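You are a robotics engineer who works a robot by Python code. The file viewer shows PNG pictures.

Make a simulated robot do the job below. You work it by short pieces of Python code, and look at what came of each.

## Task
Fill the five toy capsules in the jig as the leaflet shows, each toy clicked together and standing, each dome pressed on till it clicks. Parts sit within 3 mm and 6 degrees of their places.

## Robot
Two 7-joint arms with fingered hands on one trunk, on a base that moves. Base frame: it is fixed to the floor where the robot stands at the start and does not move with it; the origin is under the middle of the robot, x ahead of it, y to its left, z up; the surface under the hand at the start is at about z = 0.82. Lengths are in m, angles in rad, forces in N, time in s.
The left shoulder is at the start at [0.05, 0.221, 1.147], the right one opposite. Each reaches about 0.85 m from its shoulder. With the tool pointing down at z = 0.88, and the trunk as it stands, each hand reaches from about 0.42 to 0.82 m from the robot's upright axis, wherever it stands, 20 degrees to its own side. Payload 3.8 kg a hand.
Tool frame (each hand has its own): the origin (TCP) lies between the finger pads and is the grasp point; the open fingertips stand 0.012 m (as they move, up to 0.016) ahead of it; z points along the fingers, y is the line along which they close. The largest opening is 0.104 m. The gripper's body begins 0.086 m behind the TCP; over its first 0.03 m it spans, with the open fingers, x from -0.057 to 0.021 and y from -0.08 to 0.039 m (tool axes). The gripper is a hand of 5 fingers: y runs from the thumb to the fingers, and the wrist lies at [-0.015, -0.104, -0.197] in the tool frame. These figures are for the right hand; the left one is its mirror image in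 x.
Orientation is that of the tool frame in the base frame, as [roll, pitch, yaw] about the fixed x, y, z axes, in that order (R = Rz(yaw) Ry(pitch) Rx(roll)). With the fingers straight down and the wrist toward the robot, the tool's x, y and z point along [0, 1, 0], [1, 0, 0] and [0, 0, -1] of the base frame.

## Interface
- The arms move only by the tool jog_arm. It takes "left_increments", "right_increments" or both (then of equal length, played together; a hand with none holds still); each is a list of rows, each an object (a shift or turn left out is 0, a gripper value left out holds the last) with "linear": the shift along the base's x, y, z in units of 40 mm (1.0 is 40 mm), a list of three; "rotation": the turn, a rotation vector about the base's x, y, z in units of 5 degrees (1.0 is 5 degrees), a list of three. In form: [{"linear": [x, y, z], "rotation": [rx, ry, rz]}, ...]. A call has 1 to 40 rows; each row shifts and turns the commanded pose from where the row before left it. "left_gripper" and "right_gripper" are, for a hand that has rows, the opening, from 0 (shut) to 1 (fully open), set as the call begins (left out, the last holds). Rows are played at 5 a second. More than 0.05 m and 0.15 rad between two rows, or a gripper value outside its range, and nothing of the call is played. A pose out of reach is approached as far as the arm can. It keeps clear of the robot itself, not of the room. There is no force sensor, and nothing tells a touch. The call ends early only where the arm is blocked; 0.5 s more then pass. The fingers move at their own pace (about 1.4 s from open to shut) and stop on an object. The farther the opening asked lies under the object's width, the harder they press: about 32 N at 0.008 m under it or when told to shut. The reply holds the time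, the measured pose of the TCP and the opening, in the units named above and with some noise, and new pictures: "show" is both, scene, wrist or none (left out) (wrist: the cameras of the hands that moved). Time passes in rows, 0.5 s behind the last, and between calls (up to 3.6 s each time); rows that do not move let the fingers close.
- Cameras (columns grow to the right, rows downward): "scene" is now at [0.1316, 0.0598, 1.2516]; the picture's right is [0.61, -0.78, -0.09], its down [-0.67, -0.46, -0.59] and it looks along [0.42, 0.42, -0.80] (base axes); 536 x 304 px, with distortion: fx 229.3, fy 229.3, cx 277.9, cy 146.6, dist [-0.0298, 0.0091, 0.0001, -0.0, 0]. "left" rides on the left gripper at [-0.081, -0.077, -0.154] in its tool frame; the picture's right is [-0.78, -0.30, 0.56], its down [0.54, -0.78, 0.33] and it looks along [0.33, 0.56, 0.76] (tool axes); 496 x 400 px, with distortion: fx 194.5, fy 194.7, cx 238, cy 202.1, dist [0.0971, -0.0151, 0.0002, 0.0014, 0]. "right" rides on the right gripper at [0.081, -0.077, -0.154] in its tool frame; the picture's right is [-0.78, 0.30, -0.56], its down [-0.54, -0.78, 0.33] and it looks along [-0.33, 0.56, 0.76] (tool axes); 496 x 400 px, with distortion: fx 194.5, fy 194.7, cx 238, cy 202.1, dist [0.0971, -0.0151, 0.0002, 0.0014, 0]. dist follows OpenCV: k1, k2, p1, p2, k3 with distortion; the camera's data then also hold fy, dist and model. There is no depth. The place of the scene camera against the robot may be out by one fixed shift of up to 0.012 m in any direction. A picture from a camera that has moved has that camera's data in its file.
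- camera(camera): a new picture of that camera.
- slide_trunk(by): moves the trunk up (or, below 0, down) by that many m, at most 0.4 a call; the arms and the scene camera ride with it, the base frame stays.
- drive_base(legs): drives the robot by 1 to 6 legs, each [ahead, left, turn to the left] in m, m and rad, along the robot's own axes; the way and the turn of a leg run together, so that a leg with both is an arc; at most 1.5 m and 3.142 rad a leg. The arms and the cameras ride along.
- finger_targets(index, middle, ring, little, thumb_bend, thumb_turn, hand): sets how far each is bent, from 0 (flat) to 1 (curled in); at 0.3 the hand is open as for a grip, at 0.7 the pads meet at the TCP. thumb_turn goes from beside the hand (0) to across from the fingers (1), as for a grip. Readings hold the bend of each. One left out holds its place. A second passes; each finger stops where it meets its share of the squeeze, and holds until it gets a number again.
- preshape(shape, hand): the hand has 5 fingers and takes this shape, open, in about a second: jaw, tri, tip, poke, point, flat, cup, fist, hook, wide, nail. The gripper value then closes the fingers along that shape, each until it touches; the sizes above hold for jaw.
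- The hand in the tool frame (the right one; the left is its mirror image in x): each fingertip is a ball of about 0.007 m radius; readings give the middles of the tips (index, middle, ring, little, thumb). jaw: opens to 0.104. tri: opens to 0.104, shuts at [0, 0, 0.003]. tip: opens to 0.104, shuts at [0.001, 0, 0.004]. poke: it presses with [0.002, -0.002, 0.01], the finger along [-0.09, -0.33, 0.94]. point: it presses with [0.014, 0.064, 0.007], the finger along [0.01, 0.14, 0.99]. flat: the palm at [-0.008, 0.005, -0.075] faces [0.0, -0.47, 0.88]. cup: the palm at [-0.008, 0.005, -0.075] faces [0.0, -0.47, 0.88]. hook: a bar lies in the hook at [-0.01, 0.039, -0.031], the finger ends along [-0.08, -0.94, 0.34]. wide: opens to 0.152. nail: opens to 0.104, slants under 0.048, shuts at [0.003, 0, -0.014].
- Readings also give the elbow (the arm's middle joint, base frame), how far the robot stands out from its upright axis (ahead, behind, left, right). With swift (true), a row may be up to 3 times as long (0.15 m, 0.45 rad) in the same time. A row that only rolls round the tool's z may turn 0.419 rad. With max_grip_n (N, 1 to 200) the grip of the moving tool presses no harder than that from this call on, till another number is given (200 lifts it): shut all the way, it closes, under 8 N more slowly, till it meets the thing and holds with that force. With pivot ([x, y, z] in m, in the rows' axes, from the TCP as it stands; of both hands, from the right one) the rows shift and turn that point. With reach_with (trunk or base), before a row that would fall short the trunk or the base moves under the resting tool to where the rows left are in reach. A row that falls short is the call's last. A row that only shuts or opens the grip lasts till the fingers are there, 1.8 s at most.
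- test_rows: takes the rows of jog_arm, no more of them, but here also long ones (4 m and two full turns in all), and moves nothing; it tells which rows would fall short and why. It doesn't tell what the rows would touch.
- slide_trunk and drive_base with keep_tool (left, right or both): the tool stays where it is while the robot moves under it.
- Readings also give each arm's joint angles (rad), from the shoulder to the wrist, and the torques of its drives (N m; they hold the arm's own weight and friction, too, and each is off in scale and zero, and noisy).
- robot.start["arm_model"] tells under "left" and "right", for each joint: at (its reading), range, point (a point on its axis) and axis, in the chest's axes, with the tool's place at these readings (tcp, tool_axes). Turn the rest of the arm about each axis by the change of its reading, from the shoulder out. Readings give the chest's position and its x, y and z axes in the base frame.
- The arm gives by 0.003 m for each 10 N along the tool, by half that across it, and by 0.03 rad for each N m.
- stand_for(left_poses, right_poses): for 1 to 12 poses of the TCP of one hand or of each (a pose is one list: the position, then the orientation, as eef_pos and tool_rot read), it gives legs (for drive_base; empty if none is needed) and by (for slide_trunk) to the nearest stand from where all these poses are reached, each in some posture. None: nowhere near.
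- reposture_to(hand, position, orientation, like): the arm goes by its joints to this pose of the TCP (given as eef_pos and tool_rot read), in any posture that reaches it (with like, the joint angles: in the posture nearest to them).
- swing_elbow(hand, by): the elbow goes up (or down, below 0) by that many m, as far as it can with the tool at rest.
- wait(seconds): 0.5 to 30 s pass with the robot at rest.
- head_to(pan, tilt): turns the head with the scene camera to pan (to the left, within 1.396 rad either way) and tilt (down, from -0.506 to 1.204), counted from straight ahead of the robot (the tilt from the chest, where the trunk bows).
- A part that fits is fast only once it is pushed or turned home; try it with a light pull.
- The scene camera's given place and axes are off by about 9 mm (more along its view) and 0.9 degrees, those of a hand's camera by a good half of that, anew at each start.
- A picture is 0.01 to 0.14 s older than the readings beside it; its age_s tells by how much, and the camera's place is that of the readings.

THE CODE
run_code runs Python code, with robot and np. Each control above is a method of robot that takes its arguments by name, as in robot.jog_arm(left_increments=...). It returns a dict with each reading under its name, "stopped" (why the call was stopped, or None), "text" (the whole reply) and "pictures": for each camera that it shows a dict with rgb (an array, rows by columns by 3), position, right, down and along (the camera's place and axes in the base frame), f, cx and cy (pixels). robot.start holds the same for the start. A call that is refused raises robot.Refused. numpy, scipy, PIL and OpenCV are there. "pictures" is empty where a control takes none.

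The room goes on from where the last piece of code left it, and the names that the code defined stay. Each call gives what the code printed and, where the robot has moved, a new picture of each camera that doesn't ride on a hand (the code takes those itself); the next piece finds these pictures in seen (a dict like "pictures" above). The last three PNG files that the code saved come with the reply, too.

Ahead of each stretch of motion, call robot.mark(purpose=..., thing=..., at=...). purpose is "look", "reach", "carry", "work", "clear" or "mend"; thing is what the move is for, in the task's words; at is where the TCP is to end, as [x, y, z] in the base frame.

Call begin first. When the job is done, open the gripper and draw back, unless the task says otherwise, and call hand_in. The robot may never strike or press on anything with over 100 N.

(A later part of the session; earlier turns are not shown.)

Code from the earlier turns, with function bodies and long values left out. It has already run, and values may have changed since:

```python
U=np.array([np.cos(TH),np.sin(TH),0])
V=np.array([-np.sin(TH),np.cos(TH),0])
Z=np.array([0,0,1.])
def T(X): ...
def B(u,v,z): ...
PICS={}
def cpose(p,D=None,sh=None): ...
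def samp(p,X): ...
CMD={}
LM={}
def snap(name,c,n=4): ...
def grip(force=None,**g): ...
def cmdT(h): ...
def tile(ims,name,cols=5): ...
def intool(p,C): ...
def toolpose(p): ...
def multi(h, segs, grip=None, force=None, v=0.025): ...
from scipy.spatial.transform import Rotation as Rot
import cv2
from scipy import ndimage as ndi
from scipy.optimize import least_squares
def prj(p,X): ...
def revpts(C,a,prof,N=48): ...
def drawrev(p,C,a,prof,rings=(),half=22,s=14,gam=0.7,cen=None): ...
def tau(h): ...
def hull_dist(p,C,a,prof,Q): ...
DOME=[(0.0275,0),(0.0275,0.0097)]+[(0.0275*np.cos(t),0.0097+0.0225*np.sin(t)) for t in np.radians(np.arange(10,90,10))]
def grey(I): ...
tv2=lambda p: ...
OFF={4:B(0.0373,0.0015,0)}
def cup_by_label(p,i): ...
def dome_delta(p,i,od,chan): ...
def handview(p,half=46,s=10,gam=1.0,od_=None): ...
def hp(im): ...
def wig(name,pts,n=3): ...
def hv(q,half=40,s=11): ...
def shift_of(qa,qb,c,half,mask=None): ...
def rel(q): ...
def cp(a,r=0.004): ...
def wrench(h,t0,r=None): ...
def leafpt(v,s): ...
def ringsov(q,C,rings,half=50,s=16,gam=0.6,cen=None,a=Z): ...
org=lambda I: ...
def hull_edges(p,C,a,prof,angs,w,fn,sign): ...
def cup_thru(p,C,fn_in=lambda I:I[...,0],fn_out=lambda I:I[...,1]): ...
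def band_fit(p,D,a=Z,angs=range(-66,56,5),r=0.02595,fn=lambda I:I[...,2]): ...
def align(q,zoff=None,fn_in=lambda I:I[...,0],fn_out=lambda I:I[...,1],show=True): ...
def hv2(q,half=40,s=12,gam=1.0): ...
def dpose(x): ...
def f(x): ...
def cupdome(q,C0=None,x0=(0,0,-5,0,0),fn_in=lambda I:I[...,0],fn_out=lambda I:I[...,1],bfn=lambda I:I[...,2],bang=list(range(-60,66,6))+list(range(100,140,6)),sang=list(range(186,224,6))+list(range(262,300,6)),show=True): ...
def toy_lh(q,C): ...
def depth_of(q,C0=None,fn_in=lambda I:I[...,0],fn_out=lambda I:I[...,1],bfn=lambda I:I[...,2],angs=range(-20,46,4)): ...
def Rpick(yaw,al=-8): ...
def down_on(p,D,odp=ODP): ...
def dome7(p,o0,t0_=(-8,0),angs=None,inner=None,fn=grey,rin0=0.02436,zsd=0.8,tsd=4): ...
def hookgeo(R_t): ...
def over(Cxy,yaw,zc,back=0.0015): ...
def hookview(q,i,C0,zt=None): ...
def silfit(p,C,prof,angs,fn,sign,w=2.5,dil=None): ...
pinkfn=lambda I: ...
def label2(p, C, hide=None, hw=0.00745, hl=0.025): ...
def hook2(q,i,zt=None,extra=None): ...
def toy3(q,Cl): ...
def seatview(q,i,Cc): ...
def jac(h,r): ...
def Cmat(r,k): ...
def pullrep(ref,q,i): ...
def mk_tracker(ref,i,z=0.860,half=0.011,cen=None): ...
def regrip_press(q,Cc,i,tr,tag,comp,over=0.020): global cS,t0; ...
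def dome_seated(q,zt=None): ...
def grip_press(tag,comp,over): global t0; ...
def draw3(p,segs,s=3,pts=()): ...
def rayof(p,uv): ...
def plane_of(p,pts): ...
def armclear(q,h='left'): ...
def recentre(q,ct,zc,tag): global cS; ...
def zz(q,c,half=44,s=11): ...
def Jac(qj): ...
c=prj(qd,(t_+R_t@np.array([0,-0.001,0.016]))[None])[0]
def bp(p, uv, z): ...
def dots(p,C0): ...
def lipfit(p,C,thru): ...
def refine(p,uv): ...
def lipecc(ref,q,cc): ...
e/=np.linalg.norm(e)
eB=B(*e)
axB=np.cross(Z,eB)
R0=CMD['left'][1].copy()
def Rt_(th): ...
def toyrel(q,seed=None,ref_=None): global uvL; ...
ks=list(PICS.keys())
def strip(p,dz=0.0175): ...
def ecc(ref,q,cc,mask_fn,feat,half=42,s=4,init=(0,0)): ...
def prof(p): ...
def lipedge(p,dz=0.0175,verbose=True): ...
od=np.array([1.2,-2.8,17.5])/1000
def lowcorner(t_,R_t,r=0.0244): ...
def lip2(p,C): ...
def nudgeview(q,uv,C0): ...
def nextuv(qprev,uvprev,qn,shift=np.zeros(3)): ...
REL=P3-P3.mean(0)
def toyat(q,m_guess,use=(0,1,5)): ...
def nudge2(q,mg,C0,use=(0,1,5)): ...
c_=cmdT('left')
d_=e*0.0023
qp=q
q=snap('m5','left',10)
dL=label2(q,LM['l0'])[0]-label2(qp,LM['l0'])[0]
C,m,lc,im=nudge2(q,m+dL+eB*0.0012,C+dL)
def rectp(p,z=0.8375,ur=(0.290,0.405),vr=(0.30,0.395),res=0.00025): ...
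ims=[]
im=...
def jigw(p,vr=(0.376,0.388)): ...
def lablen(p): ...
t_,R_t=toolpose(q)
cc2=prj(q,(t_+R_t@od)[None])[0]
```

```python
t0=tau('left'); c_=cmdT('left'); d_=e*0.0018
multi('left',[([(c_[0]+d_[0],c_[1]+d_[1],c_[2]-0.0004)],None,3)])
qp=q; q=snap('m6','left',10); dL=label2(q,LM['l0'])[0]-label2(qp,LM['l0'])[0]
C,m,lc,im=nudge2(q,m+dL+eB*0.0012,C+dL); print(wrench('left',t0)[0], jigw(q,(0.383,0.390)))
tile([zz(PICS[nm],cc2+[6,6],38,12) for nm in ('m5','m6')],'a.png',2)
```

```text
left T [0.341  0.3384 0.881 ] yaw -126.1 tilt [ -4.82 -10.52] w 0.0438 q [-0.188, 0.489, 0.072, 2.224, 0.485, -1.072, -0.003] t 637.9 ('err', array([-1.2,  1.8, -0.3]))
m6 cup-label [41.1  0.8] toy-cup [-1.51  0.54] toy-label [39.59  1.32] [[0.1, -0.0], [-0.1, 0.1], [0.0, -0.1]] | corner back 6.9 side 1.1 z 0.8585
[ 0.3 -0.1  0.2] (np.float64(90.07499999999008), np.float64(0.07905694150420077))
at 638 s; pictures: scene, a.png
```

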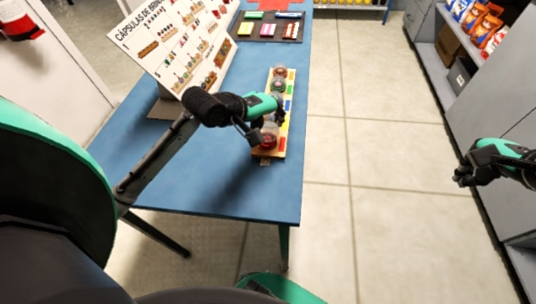

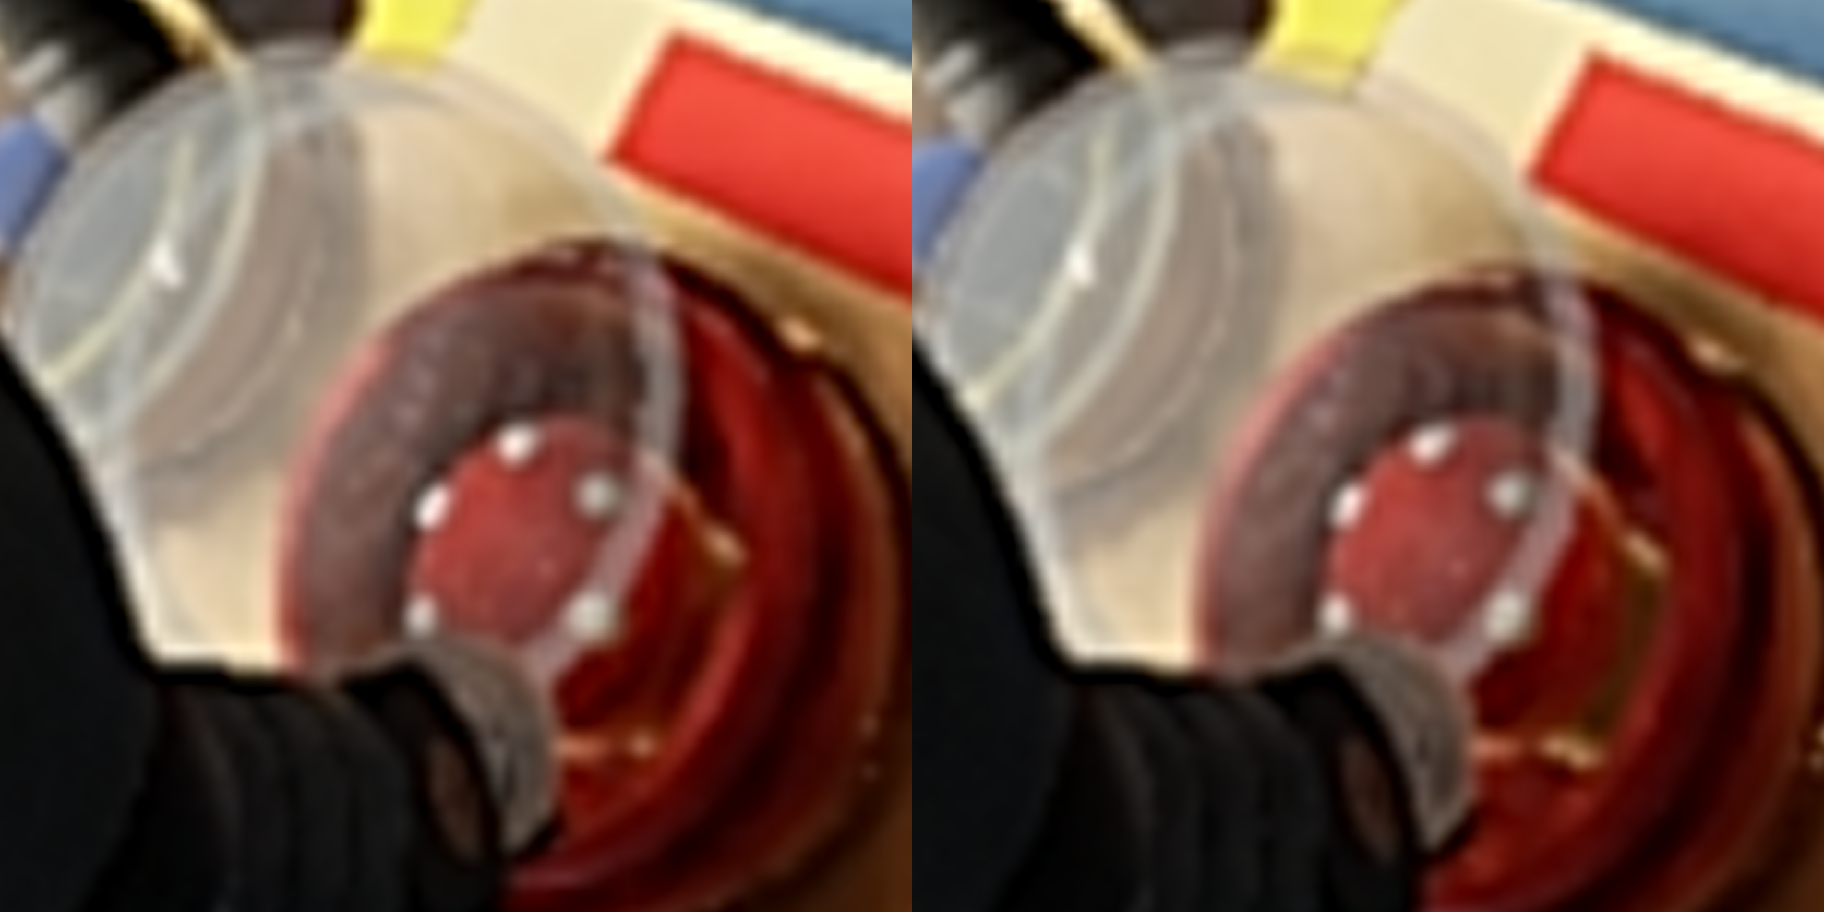

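```python
def band6(p,x0,angs_near,angs_far,r=0.02595,show=True):
    t_,R_t=toolpose(p); x=np.array(x0,float)
    def pose(x):
        a=np.array([np.tan(np.radians(x[3])),np.tan(np.radians(x[4])),-1.]); a/=np.linalg.norm(a); return t_+R_t@(x[:3]/1000),R_t@a
    for w in (2.2,1.6,1.3):
        D,a=pose(x); qq=prj(p,revpts(D,a,[(r,0)],144)); c_=qq.mean(0); th=np.degrees(np.arctan2(*(qq-c_).T[::-1])); rr=np.linalg.norm(qq-c_,axis=1); o=np.argsort(th); Q=[]
        for an in list(angs_near)+list(angs_far):
            an=(an+180)%360-180; r_=np.interp(an,th[o],rr[o]); dv=np.array([np.cos(np.radians(an)),np.sin(np.radians(an))])
            rs=np.arange(r_-w-3,r_+w+3,0.05); P_=c_+rs[:,None]*dv
            I=ndi.map_coordinates(p['rgb'][...,2].astype(float)-0.6*p['rgb'][...,0],[P_[:,1],P_[:,0]],order=3)
            g=-ndi.gaussian_filter1d(I,22,order=2,mode='nearest'); m_=abs(rs-r_)<w; Q.append(P_[m_][np.argmax(g[m_])])
        Q=np.array(Q)
        s_=least_squares(lambda x:np.r_[hull_dist(p,*pose(x),[(r,0)],Q),(x[2]-x0[2])/0.4*0.5,(x[3:5]-x0[3:5])/6*0.5],x,loss='soft_l1',f_scale=0.25,jac='3-point'); x=s_.x
    print(p['name'],x.round(2),'rms %.2f'%s_.fun.std())
    D,a=pose(x); im=drawrev(p,D,a,DOME,rings=[(r,0)],half=38,s=12,gam=1.3,cen=c_)
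    for y in (Q-c_+38)*12: cv2.circle(im,tuple(np.round(y).astype(int).tolist()),2,(255,0,0),-1)
    return x,im
ims=[]
for nm in ('m2','m3','m5','m6'):
    x,im=band6(PICS[nm],np.array([1.6,-3,17.0,0,0]),range(-80,44,4),range(150,250,4)); ims.append(im)
tile([ims[0],ims[3]],'a.png',2)
```

```text
m2 [ 1.28 -3.07 16.91 -1.33  1.53] rms 0.45
m3 [ 1.22 -3.3  16.83 -1.48  1.91] rms 0.47
m5 [ 2.25 -2.96 16.88 -2.84  1.26] rms 0.41
m6 [ 2.19 -3.12 16.93 -2.4   0.9 ] rms 0.38
at 638 s; pictures: a.png
```

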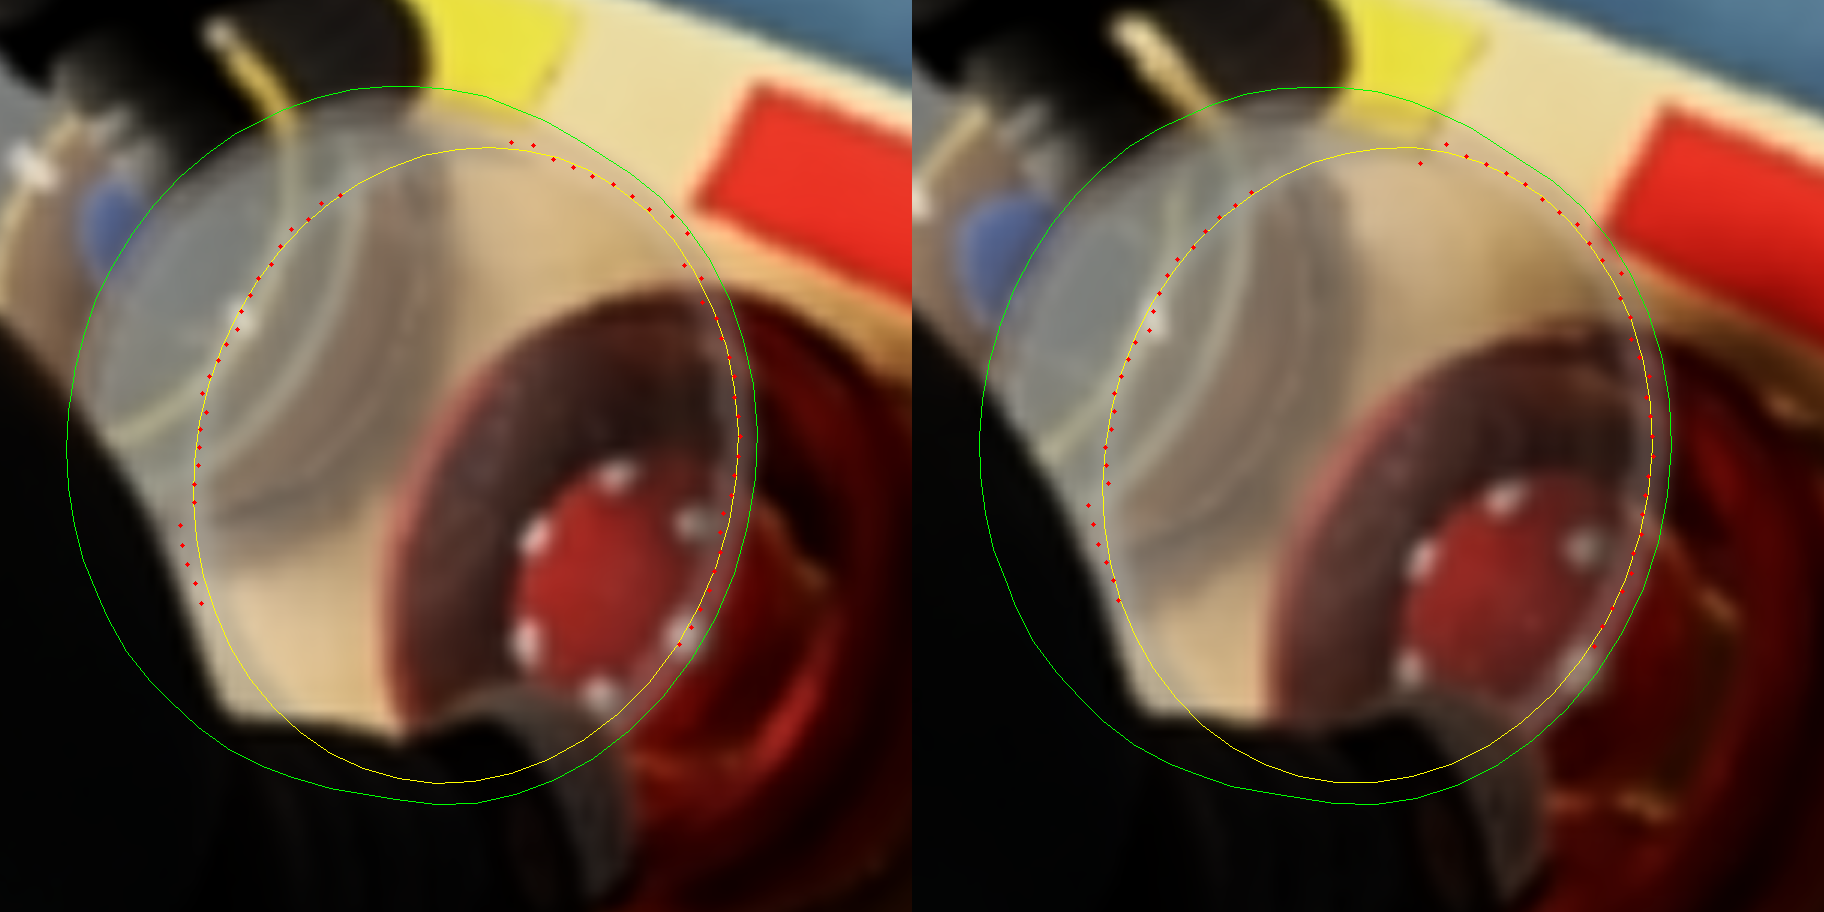

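```python
for k,v in LM.items(): print(k,T(np.array(v)[:3]).round(4))
print(ks[:80])
```

```text
h0 [0.3489 0.3506 0.8374]
l0 [0.3104 0.3505 0.8375]
h1 [0.3496 0.2754 0.8373]
l1 [0.3121 0.275  0.837 ]
h2 [0.3504 0.2002 0.8373]
l2 [0.3119 0.2001 0.8374]
h3 [0.3511 0.1253 0.8374]
l3 [0.3126 0.125  0.8375]
h4 [0.3527 0.05   0.837 ]
l4 [0.3134 0.0499 0.8375]
cg [0.4506 0.1321 0.8482]
cb [ 0.469  -0.0318  0.8482]
cr [ 0.4984 -0.1324  0.8482]
cy [0.5642 0.4857 0.8482]
co [0.6581 0.3564 0.8481]
pine [0.5331 0.311  0.8307]
stem [0.4313 0.462  0.828 ]
nose [0.4371 0.5017 0.8237]
otop [0.7436 0.5298 0.8236]
cap [0.8201 0.3225 0.8259]
pink [ 0.3108 -0.1363  0.8311]
f0 [0.6953 0.2426 1.0698]
f1 [0.6942 0.1819 1.0698]
f2 [0.6699 0.2425 1.0256]
f3 [0.6667 0.1976 1.0214]
f4 [0.6685 0.1419 1.0259]
f5 [0.6655 0.0963 1.0214]
f6 [0.6388 0.1979 0.9732]
f7 [0.6377 0.1017 0.9729]
f8 [0.6171 0.2215 0.9358]
f9 [0.616  0.1203 0.9356]
f10 [0.5845 0.2365 0.8784]
f11 [0.5791 0.1714 0.8705]
f12 [0.5755 0.1074 0.865 ]
f13 [0.5752 0.0374 0.8674]
f14 [ 0.5751 -0.0293  0.8667]
f16 [0.5964 0.0362 0.9026]
f17 [0.615  0.0191 0.9354]
g0 [ 0.6794 -0.0001  1.0466]
g1 [ 0.6795 -0.0946  1.0476]
g2 [0.6569 0.0096 1.0077]
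g3 [ 0.6569 -0.082   1.0091]
g4 [ 0.6171 -0.0607  0.9401]
g5 [ 0.6148 -0.1053  0.9365]
strp [0.499 0.503 0.83 ]
cone [0.822 0.393 0.83 ]
rock [0.82  0.246 0.83 ]
pink_old [ 0.311  -0.1358  0.8318]
pink2 [0.4518 0.2183 0.827 ]
['S0', 'S1', 'S2', 'L0', 'L2', 'R0', 'R2', 'L3', 'R3', 'S3', 'L4', 'R4', 'L5', 'R5', 'L6', 'R6', 'L7', 'R7', 'R8', 'S8', 'R9', 'R10', 'L11', 'R11', 'L12', 'L13', 'R13', 'L14', 'R14', 'R15', 'R16', 'L17', 'R17', 'L18', 'R18', 'L19', 'R19', 'R20', 'L21', 'R21', 'L22', 'R22', 'L23', 'R23', 'R24', 'L24', 'R25', 'R26', 'R27', 'R28', 'R29', 'R30', 'S31', 'S32', 'L32', 'L33', 'L34', 'L35', 'L36', 'L37', 'S37', 'R37', 'L38', 'S38', 'L39', 'L40', 'L41', 'L42', 'L43', 'S43', 'R43', 'L44', 'S44', 'L45', 'S45', 'L46', 'S46', 'L47', 'S47', 'L48']
at 638 s; pictures: none, as the robot has not moved
```

```python
od=np.array([2.2,-3.05,16.9])/1000; ot=np.array([-2.0,0.5]); OFF[0]=B(0.0408,0.0009,0)
a_tool=np.array([np.tan(np.radians(ot[0])),np.tan(np.radians(ot[1])),-1.]); a_tool/=np.linalg.norm(a_tool)
a_tg=Rot.from_rotvec(axB*np.radians(-8)).apply(Z); a_now=R0@a_tool; ax_=np.cross(a_now,a_tg)
Rh=Rot.from_rotvec(ax_/np.linalg.norm(ax_)*np.arccos(a_now@a_tg)).as_matrix()@R0
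t_,R_t=toolpose(q); Cl=label2(q,LM['l0'])[0]+OFF[0]; Cl[2]=0.8635
c_=cmdT('left'); Rerr=R_t@CMD['left'][1].T
tgt=Cl-0.0018*eB-(Rerr@Rh)@od; dT=T(tgt-t_); tg=c_+dT; print(tg,dT)
robot.mark(purpose='carry',thing='dome for the red capsule',at=[float(x) for x in B(*tg)-Z*0.006])
multi('left',[([(c_[0]-e[0]*0.003,c_[1]-e[1]*0.003,c_[2]+0.0012)],None,2),([tuple(tg)],Rh,4)])
q=snap('m7','left',10)
def truez(q):
    w_,s_=jigw(q,(0.383,0.390)); h=cpose(q)[0][2]-0.8375; return toolpose(q)[0][2]+h*(90/w_-1)
zt=truez(q); print('true z',zt)
al,ac,sT,pT,ims=hook2(q,0,zt); tile(ims,'a.png',2)
Cg=label2(q,LM['l0'])[0]+OFF[0]; Cg[2]=0.857
C,m,lc,im=nudge2(q,Cg+B(-0.0012,0.0004,0.002),Cg,use=(0,1,2,3,4,5))
```

```text
[0.3493 0.3527 0.881 ] [ 0.0071  0.0161 -0.0004]
left T [0.3493 0.3558 0.8802] yaw -126.0 tilt [-5.55 -6.3 ] w 0.0438 q [-0.209, 0.494, 0.113, 2.246, 0.564, -1.141, -0.01] t 639.7 ('err', array([-0. ,  3. , -0.8]))
true z 0.879736393327135
m7 label [0.3095 0.353 ] [8, 15, 7, 6] 0.13 | along 1.45 across -0.25 centre over lip 5.5
m7 cup-label [40.8  1.2] toy-cup [-0.93  0.44] toy-label [39.88  1.67] [[-0.1, -0.2], [-0.0, -0.2], [0.3, 0.2], [0.1, 0.1], [0.1, 0.1], [-0.4, -0.1]] | corner back 25.6 side 1.3 z 0.8596
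at 640 s; pictures: scene, a.png
```

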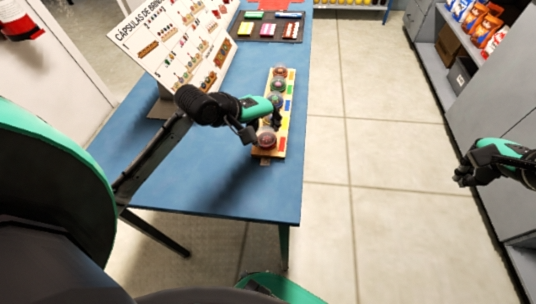

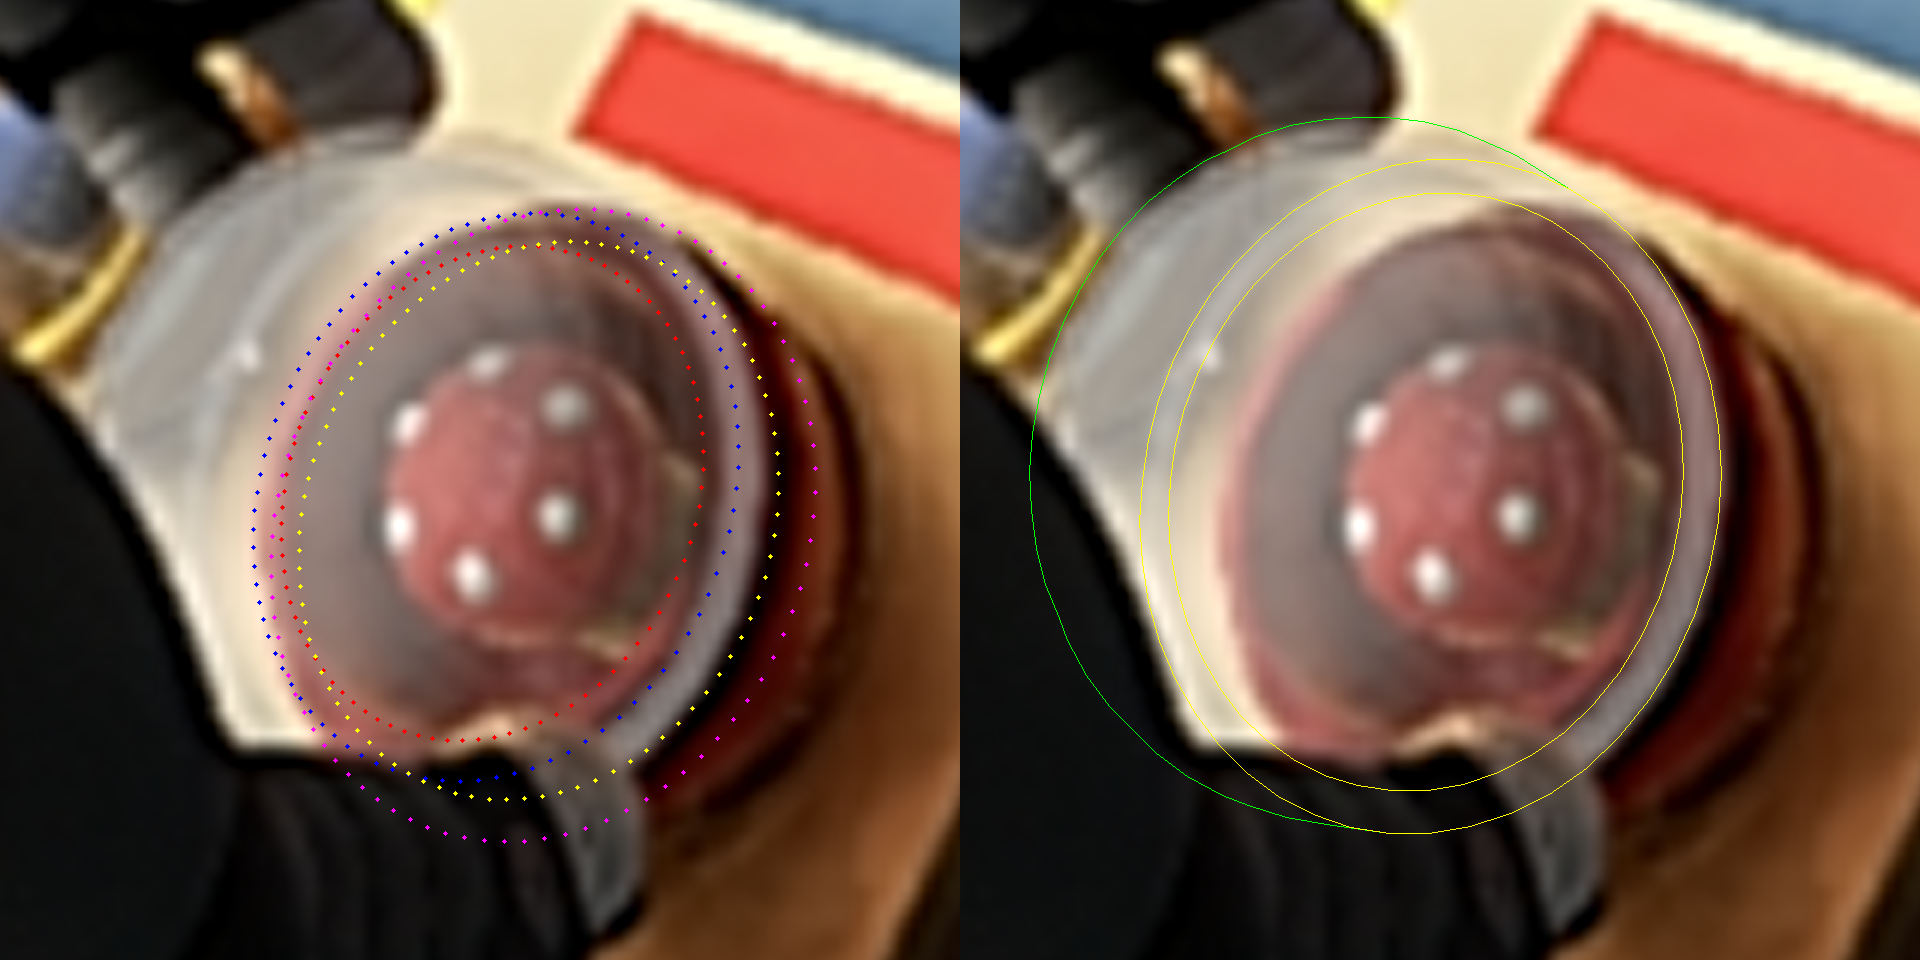

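```python
tr=mk_tracker(q,0,z=0.859)
c_=cmdT('left'); dd=(-1.0*sT+0.5*ac*pT)/1000
multi('left',[([(c_[0]+dd[0],c_[1]+dd[1],c_[2]-0.0052)],None,4)])
q=snap('m8','left',10); zt=truez(q); print('true z',zt)
al,ac,sT,pT,ims=hook2(q,0,zt,tr); tile(ims,'a.png',2)
```

```text
left T [0.3491 0.3553 0.8748] yaw -126.0 tilt [-5.5  -6.27] w 0.0438 q [-0.216, 0.49, 0.108, 2.238, 0.559, -1.127, -0.014] t 640.9 ('err', array([-0.6,  1.6, -0.9]))
true z 0.8754353260708027
m8 label [0.3098 0.3521] [7, 15, 7, 6] 0.12 | along 1.63 across 0.39 centre over lip 1.2 | by toy along 1.52 across 0.15; toy-label along -0.12 across -0.24
at 641 s; pictures: scene, a.png
```

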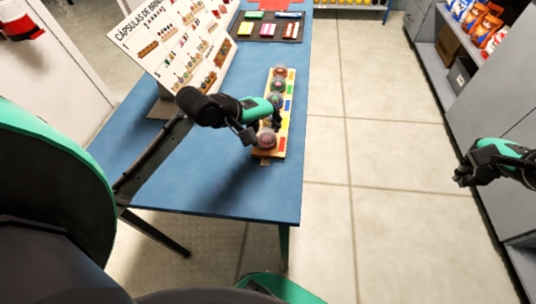

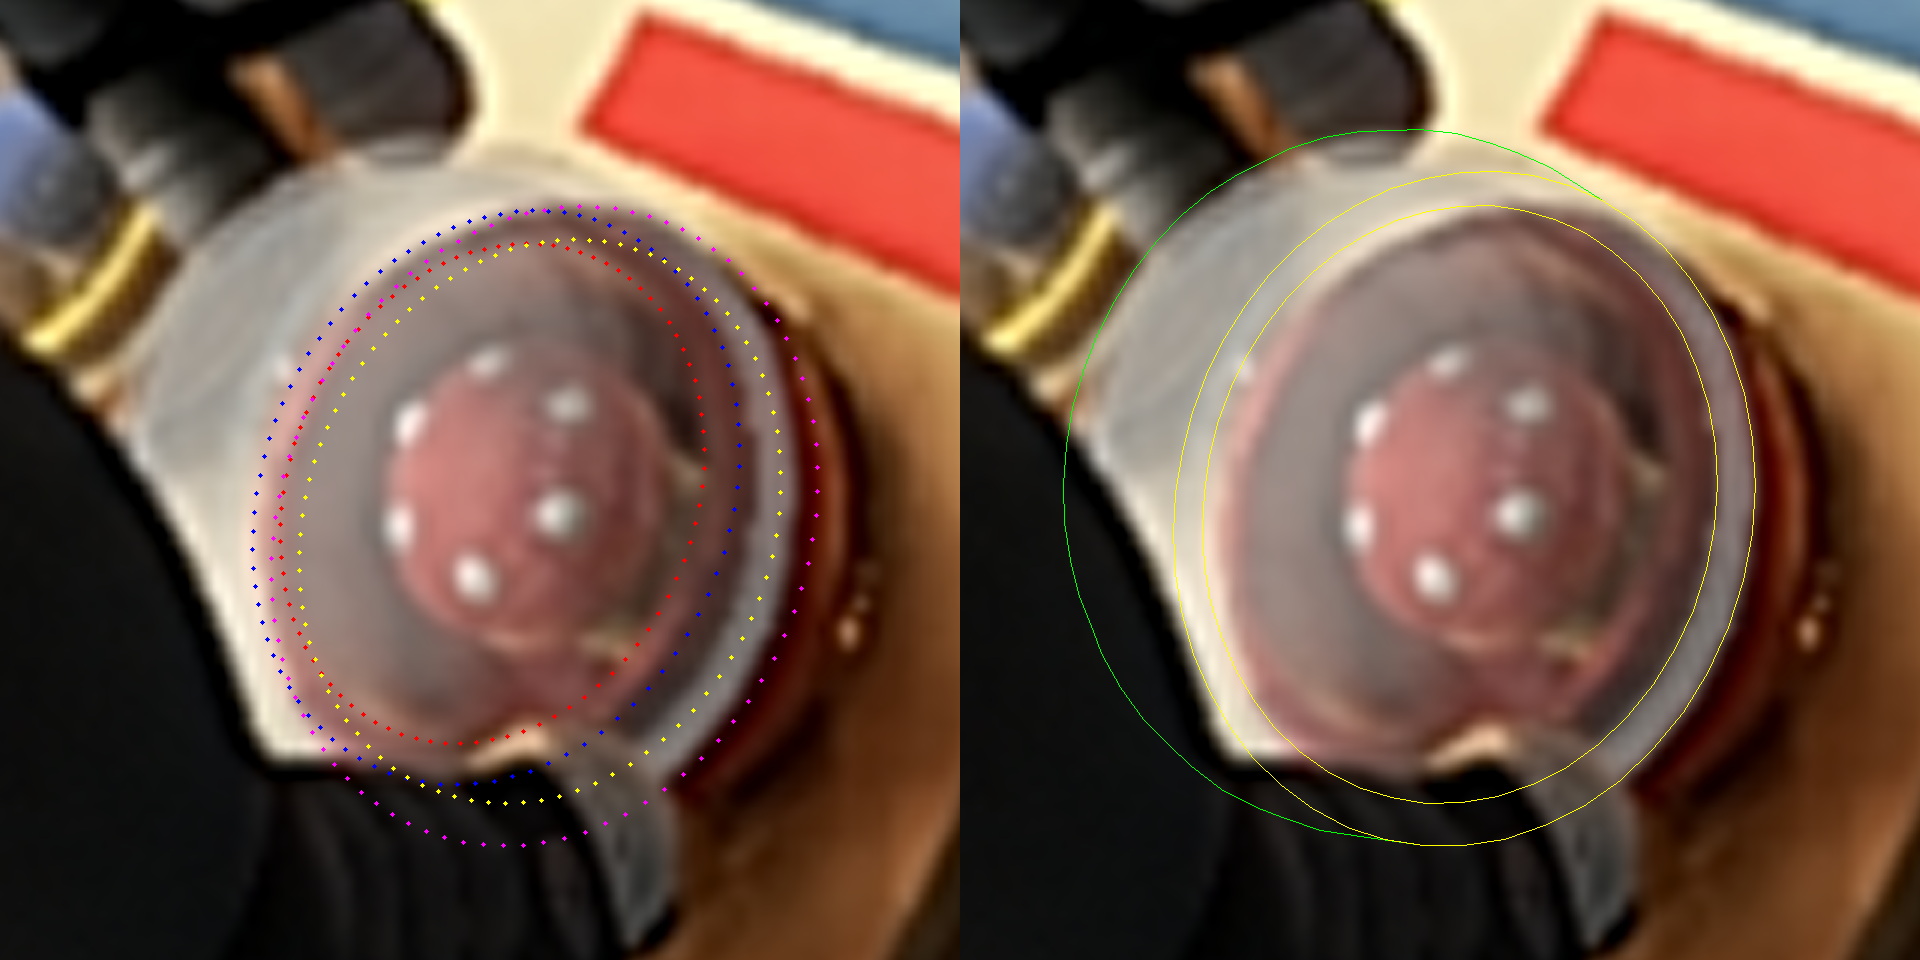

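```python
c_=cmdT('left'); dd=((al+1.5)*sT+0.0*pT)/1000
multi('left',[([(c_[0]+dd[0],c_[1]+dd[1],c_[2]-0.0007)],None,4)])
q=snap('m9','left',10); zt=truez(q); print('true z',zt)
al,ac,sT,pT,ims=hook2(q,0,zt,tr); tile(ims,'a.png',2)
```

```text
left T [0.3467 0.3534 0.8747] yaw -125.9 tilt [-5.7  -6.21] w 0.0438 q [-0.204, 0.49, 0.101, 2.227, 0.557, -1.127, -0.014] t 641.8 ('err', array([-1.5,  2.5, -0.4]))
true z 0.8743179078917432
m9 label [0.3083 0.3517] [7, 15, 7, 6] 0.12 | along -0.19 across 0.51 centre over lip 0.1 | by toy along -0.32 across 0.17; toy-label along -0.12 across -0.34
at 642 s; pictures: scene, a.png
```

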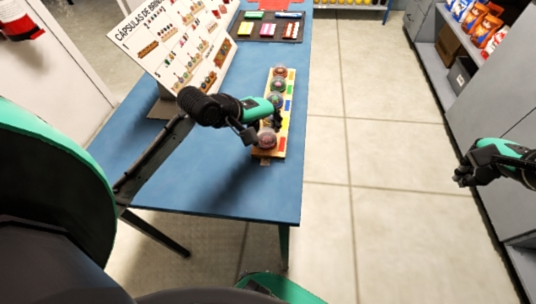

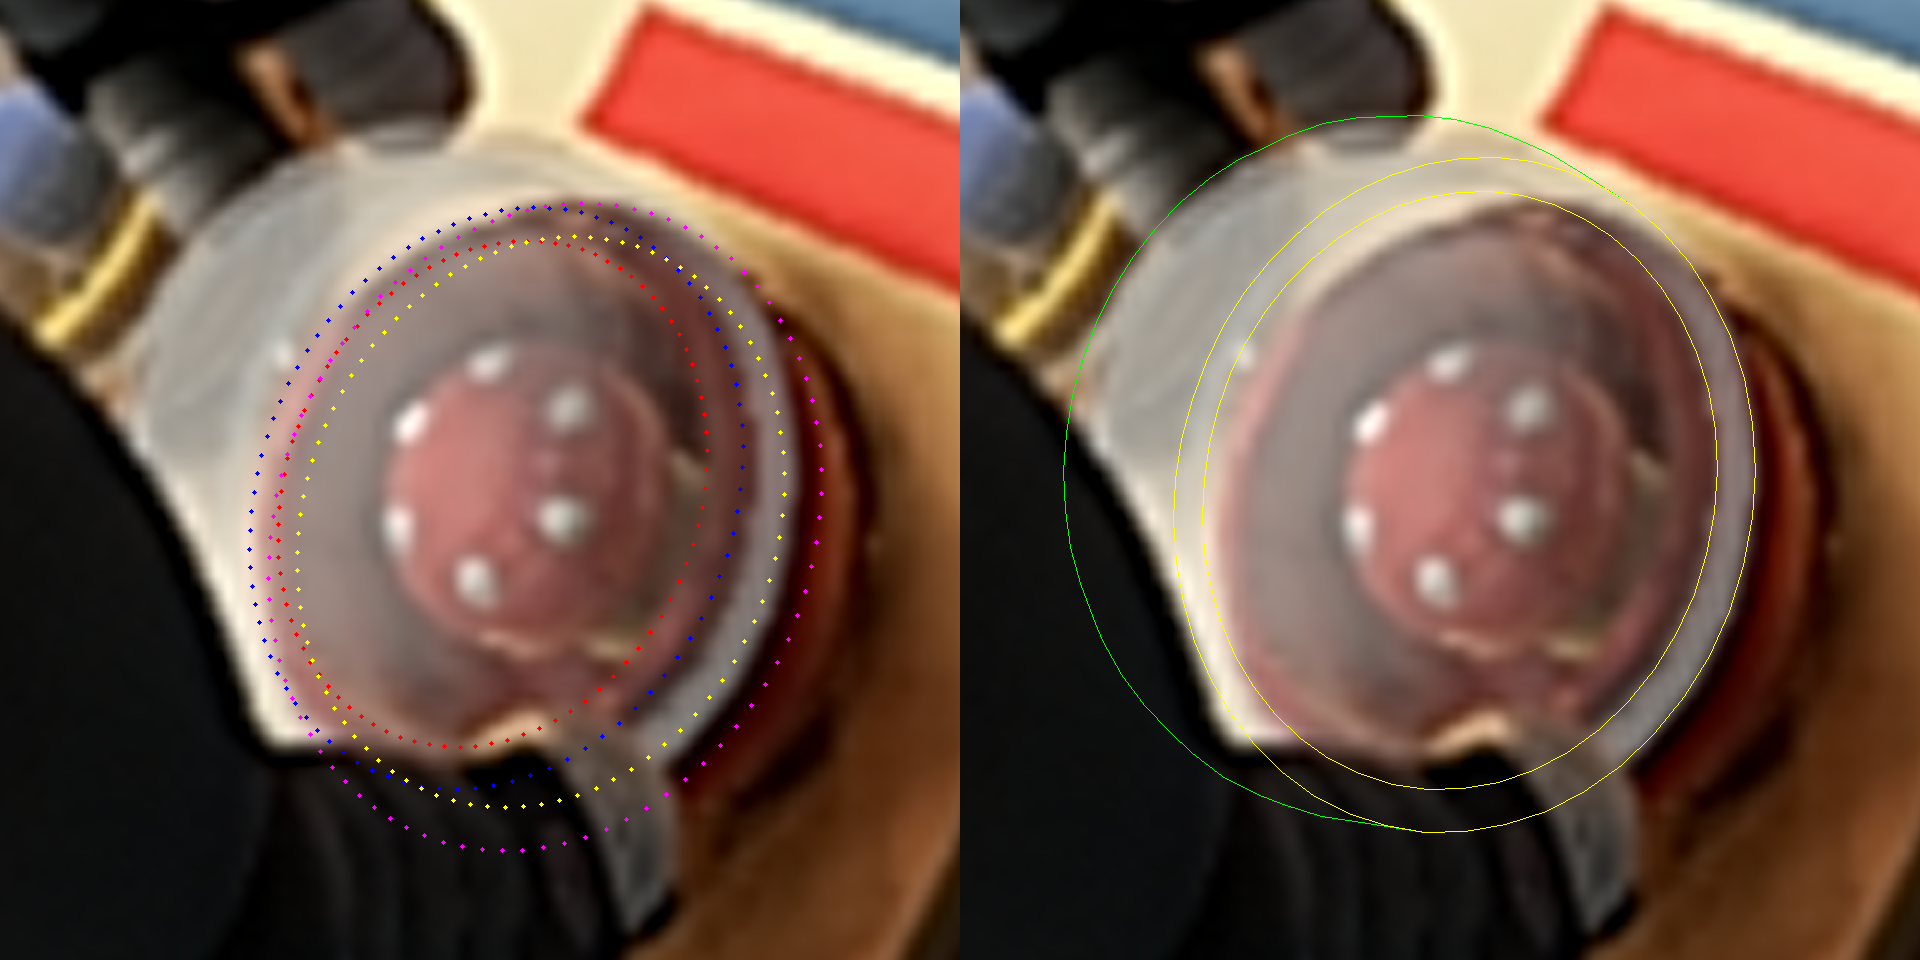

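```python
c_=cmdT('left'); dd=(1.6*sT-0.2*pT)/1000
multi('left',[([(c_[0]+dd[0],c_[1]+dd[1],c_[2])],None,3)])
q=snap('m10','left',10); zt=truez(q); print('true z',zt)
al,ac,sT,pT,ims=hook2(q,0,zt,tr); tile(ims,'a.png',2)
```

```text
left T [0.3458 0.3501 0.8748] yaw -126.0 tilt [-5.48 -6.21] w 0.0438 q [-0.197, 0.49, 0.098, 2.224, 0.557, -1.129, -0.014] t 642.6 ('err', array([-1.5,  0.6, -0.3]))
true z 0.874008480450296
m10 label [0.3081 0.3505] [7, 15, 7, 5] 0.13 | along -2.27 across 0.16 centre over lip -0.2 | by toy along -1.03 across -0.32; toy-label along 1.25 across -0.47
at 643 s; pictures: scene, a.png
```

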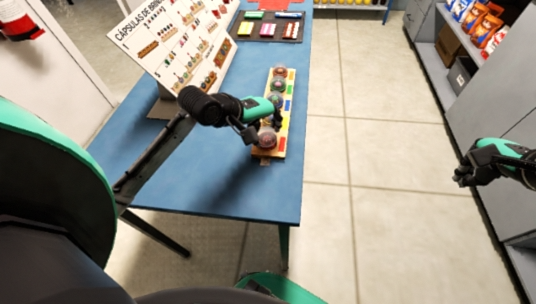

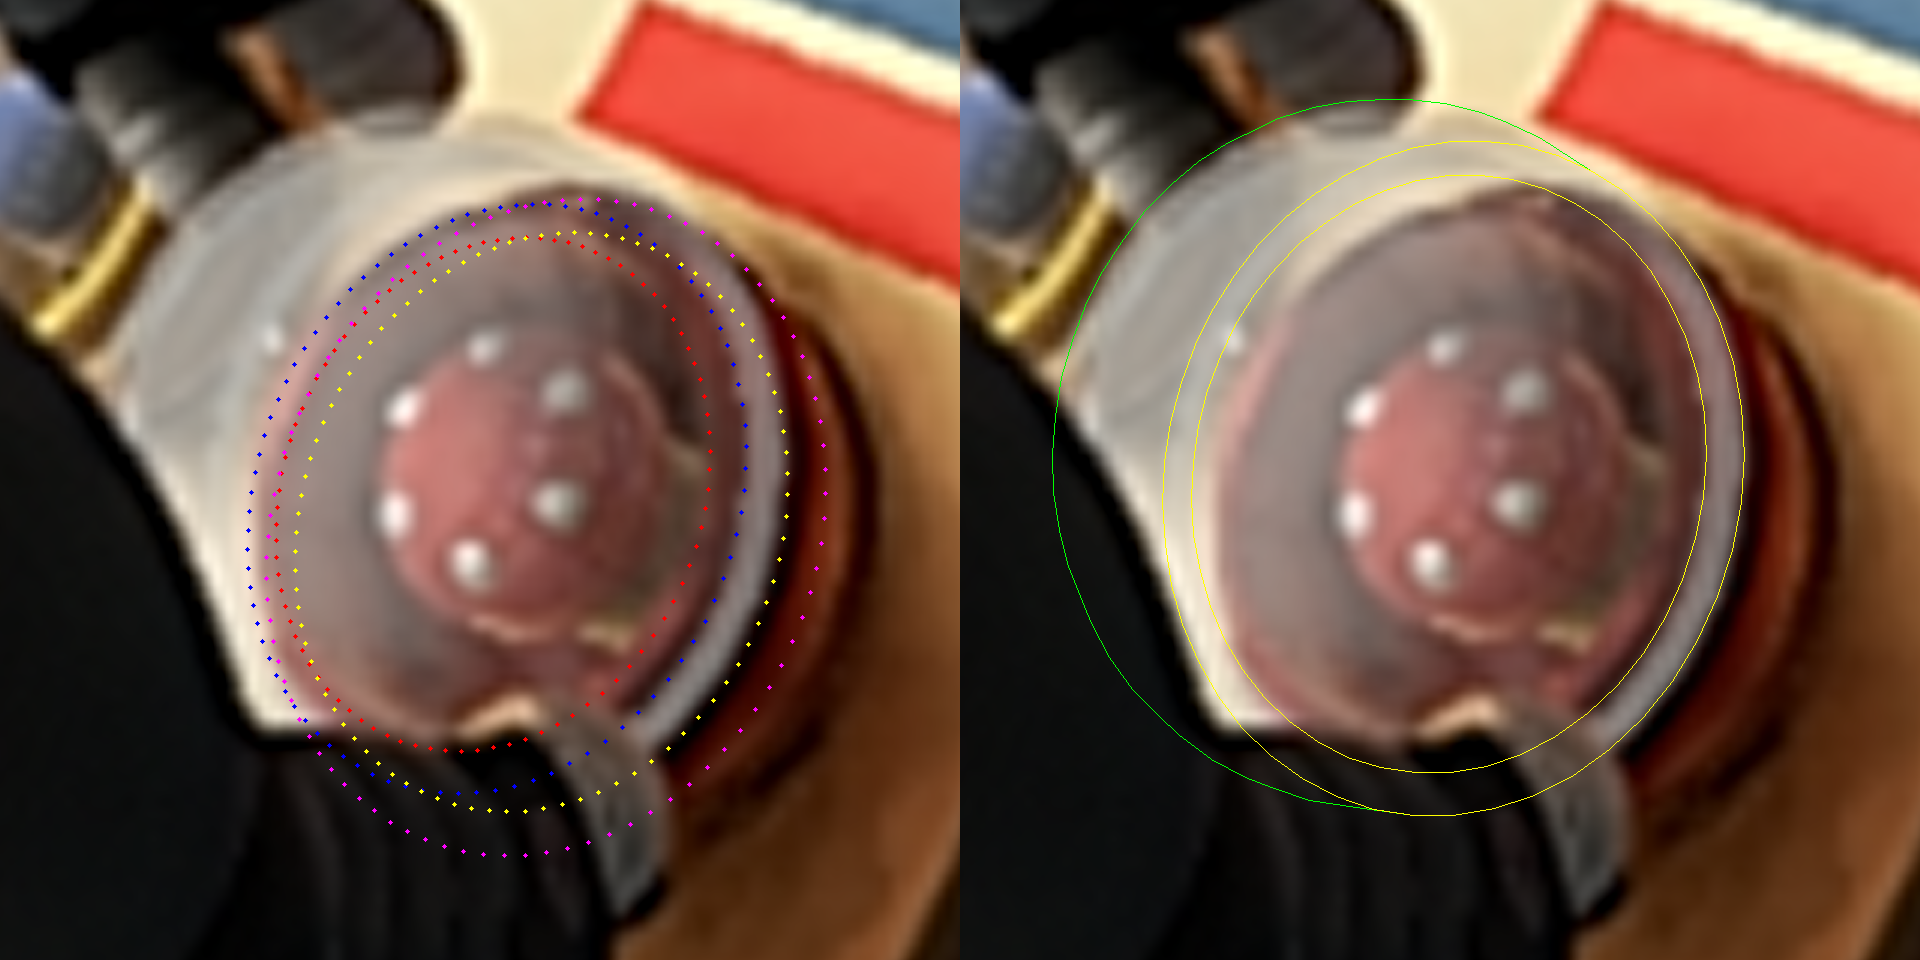

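```python
grip(force=4,left=0.60)
q=snap('m11','left',10); zt=truez(q); t_,R_t=toolpose(q); dz=t_[2]-zt
Cl=label2(q,LM['l0']+Z*dz)[0]+OFF[0]; Cl[2]=0.857+dz; Cc=tr(q,Cl)
ims=seatview(q,0,Cc); tile(ims,'a.png',2)
for zr in (0.8505,0.8518,0.853):
    D,rms,Q=band_fit(q,np.r_[Cc[:2],zr+dz],angs=range(-56,52,4),fn=lambda I:I.mean(-1)*0.3+I.min(-1)); print(zr,(T(D-Cc)[:2]*1000).round(2),round(rms,2))
```

```text
left T [0.3456 0.3502 0.8748] yaw -126.0 tilt [-5.5  -6.22] w 0.064 q [-0.197, 0.49, 0.098, 2.224, 0.555, -1.129, -0.014] t 644.2 ('err', array([-1.7,  0.7, -0.2]))
   tips [[-0.0087, 0.0381, 0.0037], [0.0075, 0.038, 0.0044], [0.0008, -0.0393, 0.0032]]
cup [0.3474 0.3504 0.8572] in tool [ 1.61 -3.73 17.19]
0.8505 [-0.27 -1.23] 0.21
0.8518 [-0.2  -0.46] 0.19
0.853 [-0.14  0.25] 0.18
at 644 s; pictures: scene, a.png
```

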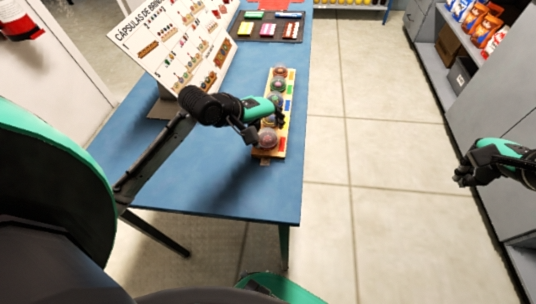

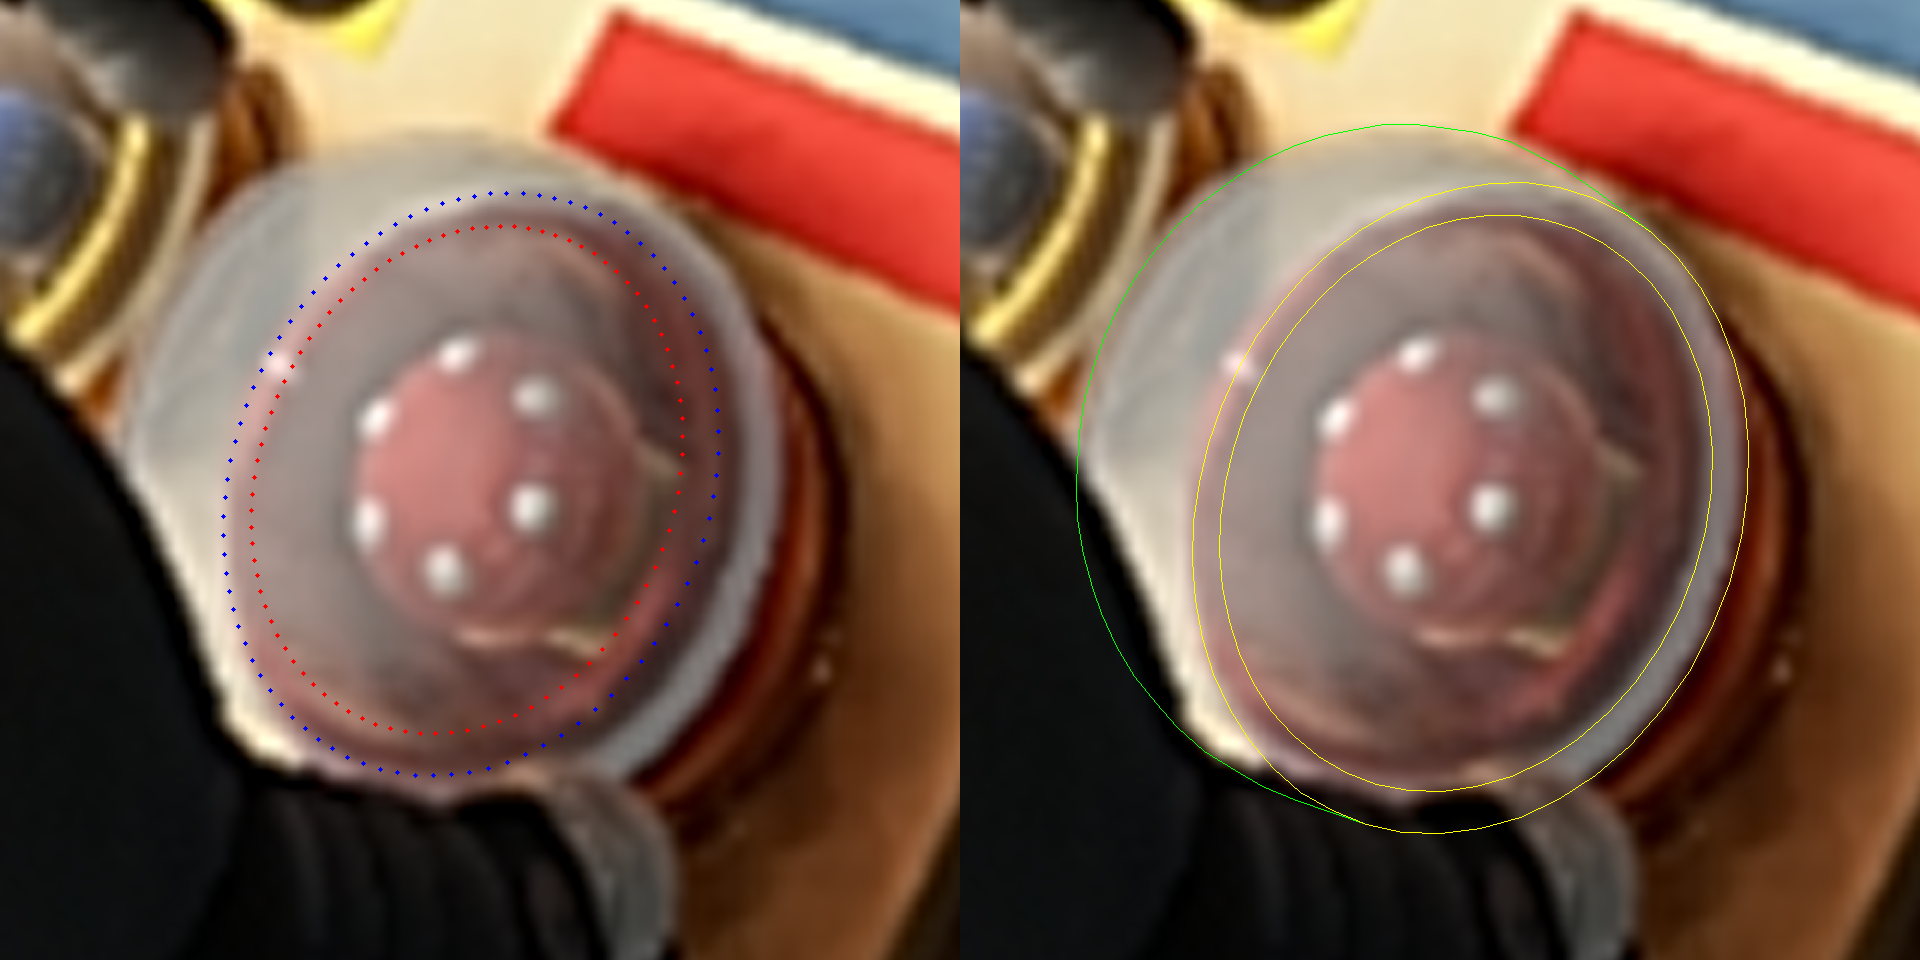

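```python
D,rms,Q=band_fit(q,np.r_[Cc[:2],0.8525+dz],angs=range(-56,52,4),fn=lambda I:I.mean(-1)*0.3+I.min(-1))
c_=cmdT('left'); Rerr=R_t@CMD['left'][1].T
tgt=D-(Rerr@R0)@np.array([0.0002,-0.0020,0.0]); dT=T(tgt-t_); cS=np.array([c_[0]+dT[0],c_[1]+dT[1],0.8700]); print(cS,dT)
robot.mark(purpose='work',thing='dome of the red capsule: press till it clicks',at=[float(x) for x in B(cS[0],cS[1],0.866)])
multi('left',[([(cS[0],cS[1],0.8725)],R0,3),([tuple(cS)],None,2)])
q=snap('m12','left',10); zt=truez(q); print('true z',zt)
D,rms=dome_seated(q,zt-0.0003); print('dome in tool',(intool(q,D)*1000).round(2))
def lipd(p,k,dz=0.0175):
    I,rs,D,rms,an=strip(p,dz); P_=I[abs(an)<np.radians(25)].mean(0)
    ch={'o':P_[:,0]-P_[:,2],'g':P_[:,1]-P_[:,0],'b':P_[:,2]-P_[:,0],'y':P_[:,1]-P_[:,2],'r':P_[:,0]-P_[:,1]}[k]/(P_.mean(1)+10)
    g=ndi.gaussian_filter1d(ch,6,order=1); m=(rs>0.0155)&(rs<0.0205); return round(rs[m][np.argmax(g[m])]*1000,2),D
def toyrim(p,mg):
    D=strip(p)[2]; t_,R_t=toolpose(p); global REL
    uv=refine(p,refine(p,prj(p,np.r_[D[:2]+mg[:2],D[2]+0.0072]+REL))); P_=np.array([bp(p,x,D[2]+0.0072) for x in uv]); ms=P_-REL
    return (T(ms.mean(0)-D)[:2]*1000).round(2),(ms.std(0)[:2].max()*1000).round(2)
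mg=B(-0.0009,0.0005,0)
print('lip edge',lipd(q,'r')[0],'toy-rim',toyrim(q,mg)); lipedge(q)
tile([zz(PICS['r8a'],c),zz(q,c)],'a.png',2)
```

```text
[0.3476 0.3482 0.87  ] [ 0.0003 -0.0014 -0.0221]
left T [0.3467 0.351  0.8702] yaw -125.6 tilt [0.05 0.05] w 0.064 q [-0.068, 0.518, 0.021, 2.166, 0.532, -1.311, 0.044] t 645.5 ('err', array([-0.9,  2.8,  0.2]))
true z 0.8700133171357931
dome in tool [-0.12 -2.29 18.21]
lip edge 18.8 toy-rim (array([-0.26,  1.37]), np.float64(0.31))
m12     18.30(-8)  18.45(-11)   18.40(-7)   15.55(-5)   15.55(-3)   18.60(-4)
at 646 s; pictures: scene, a.png
```

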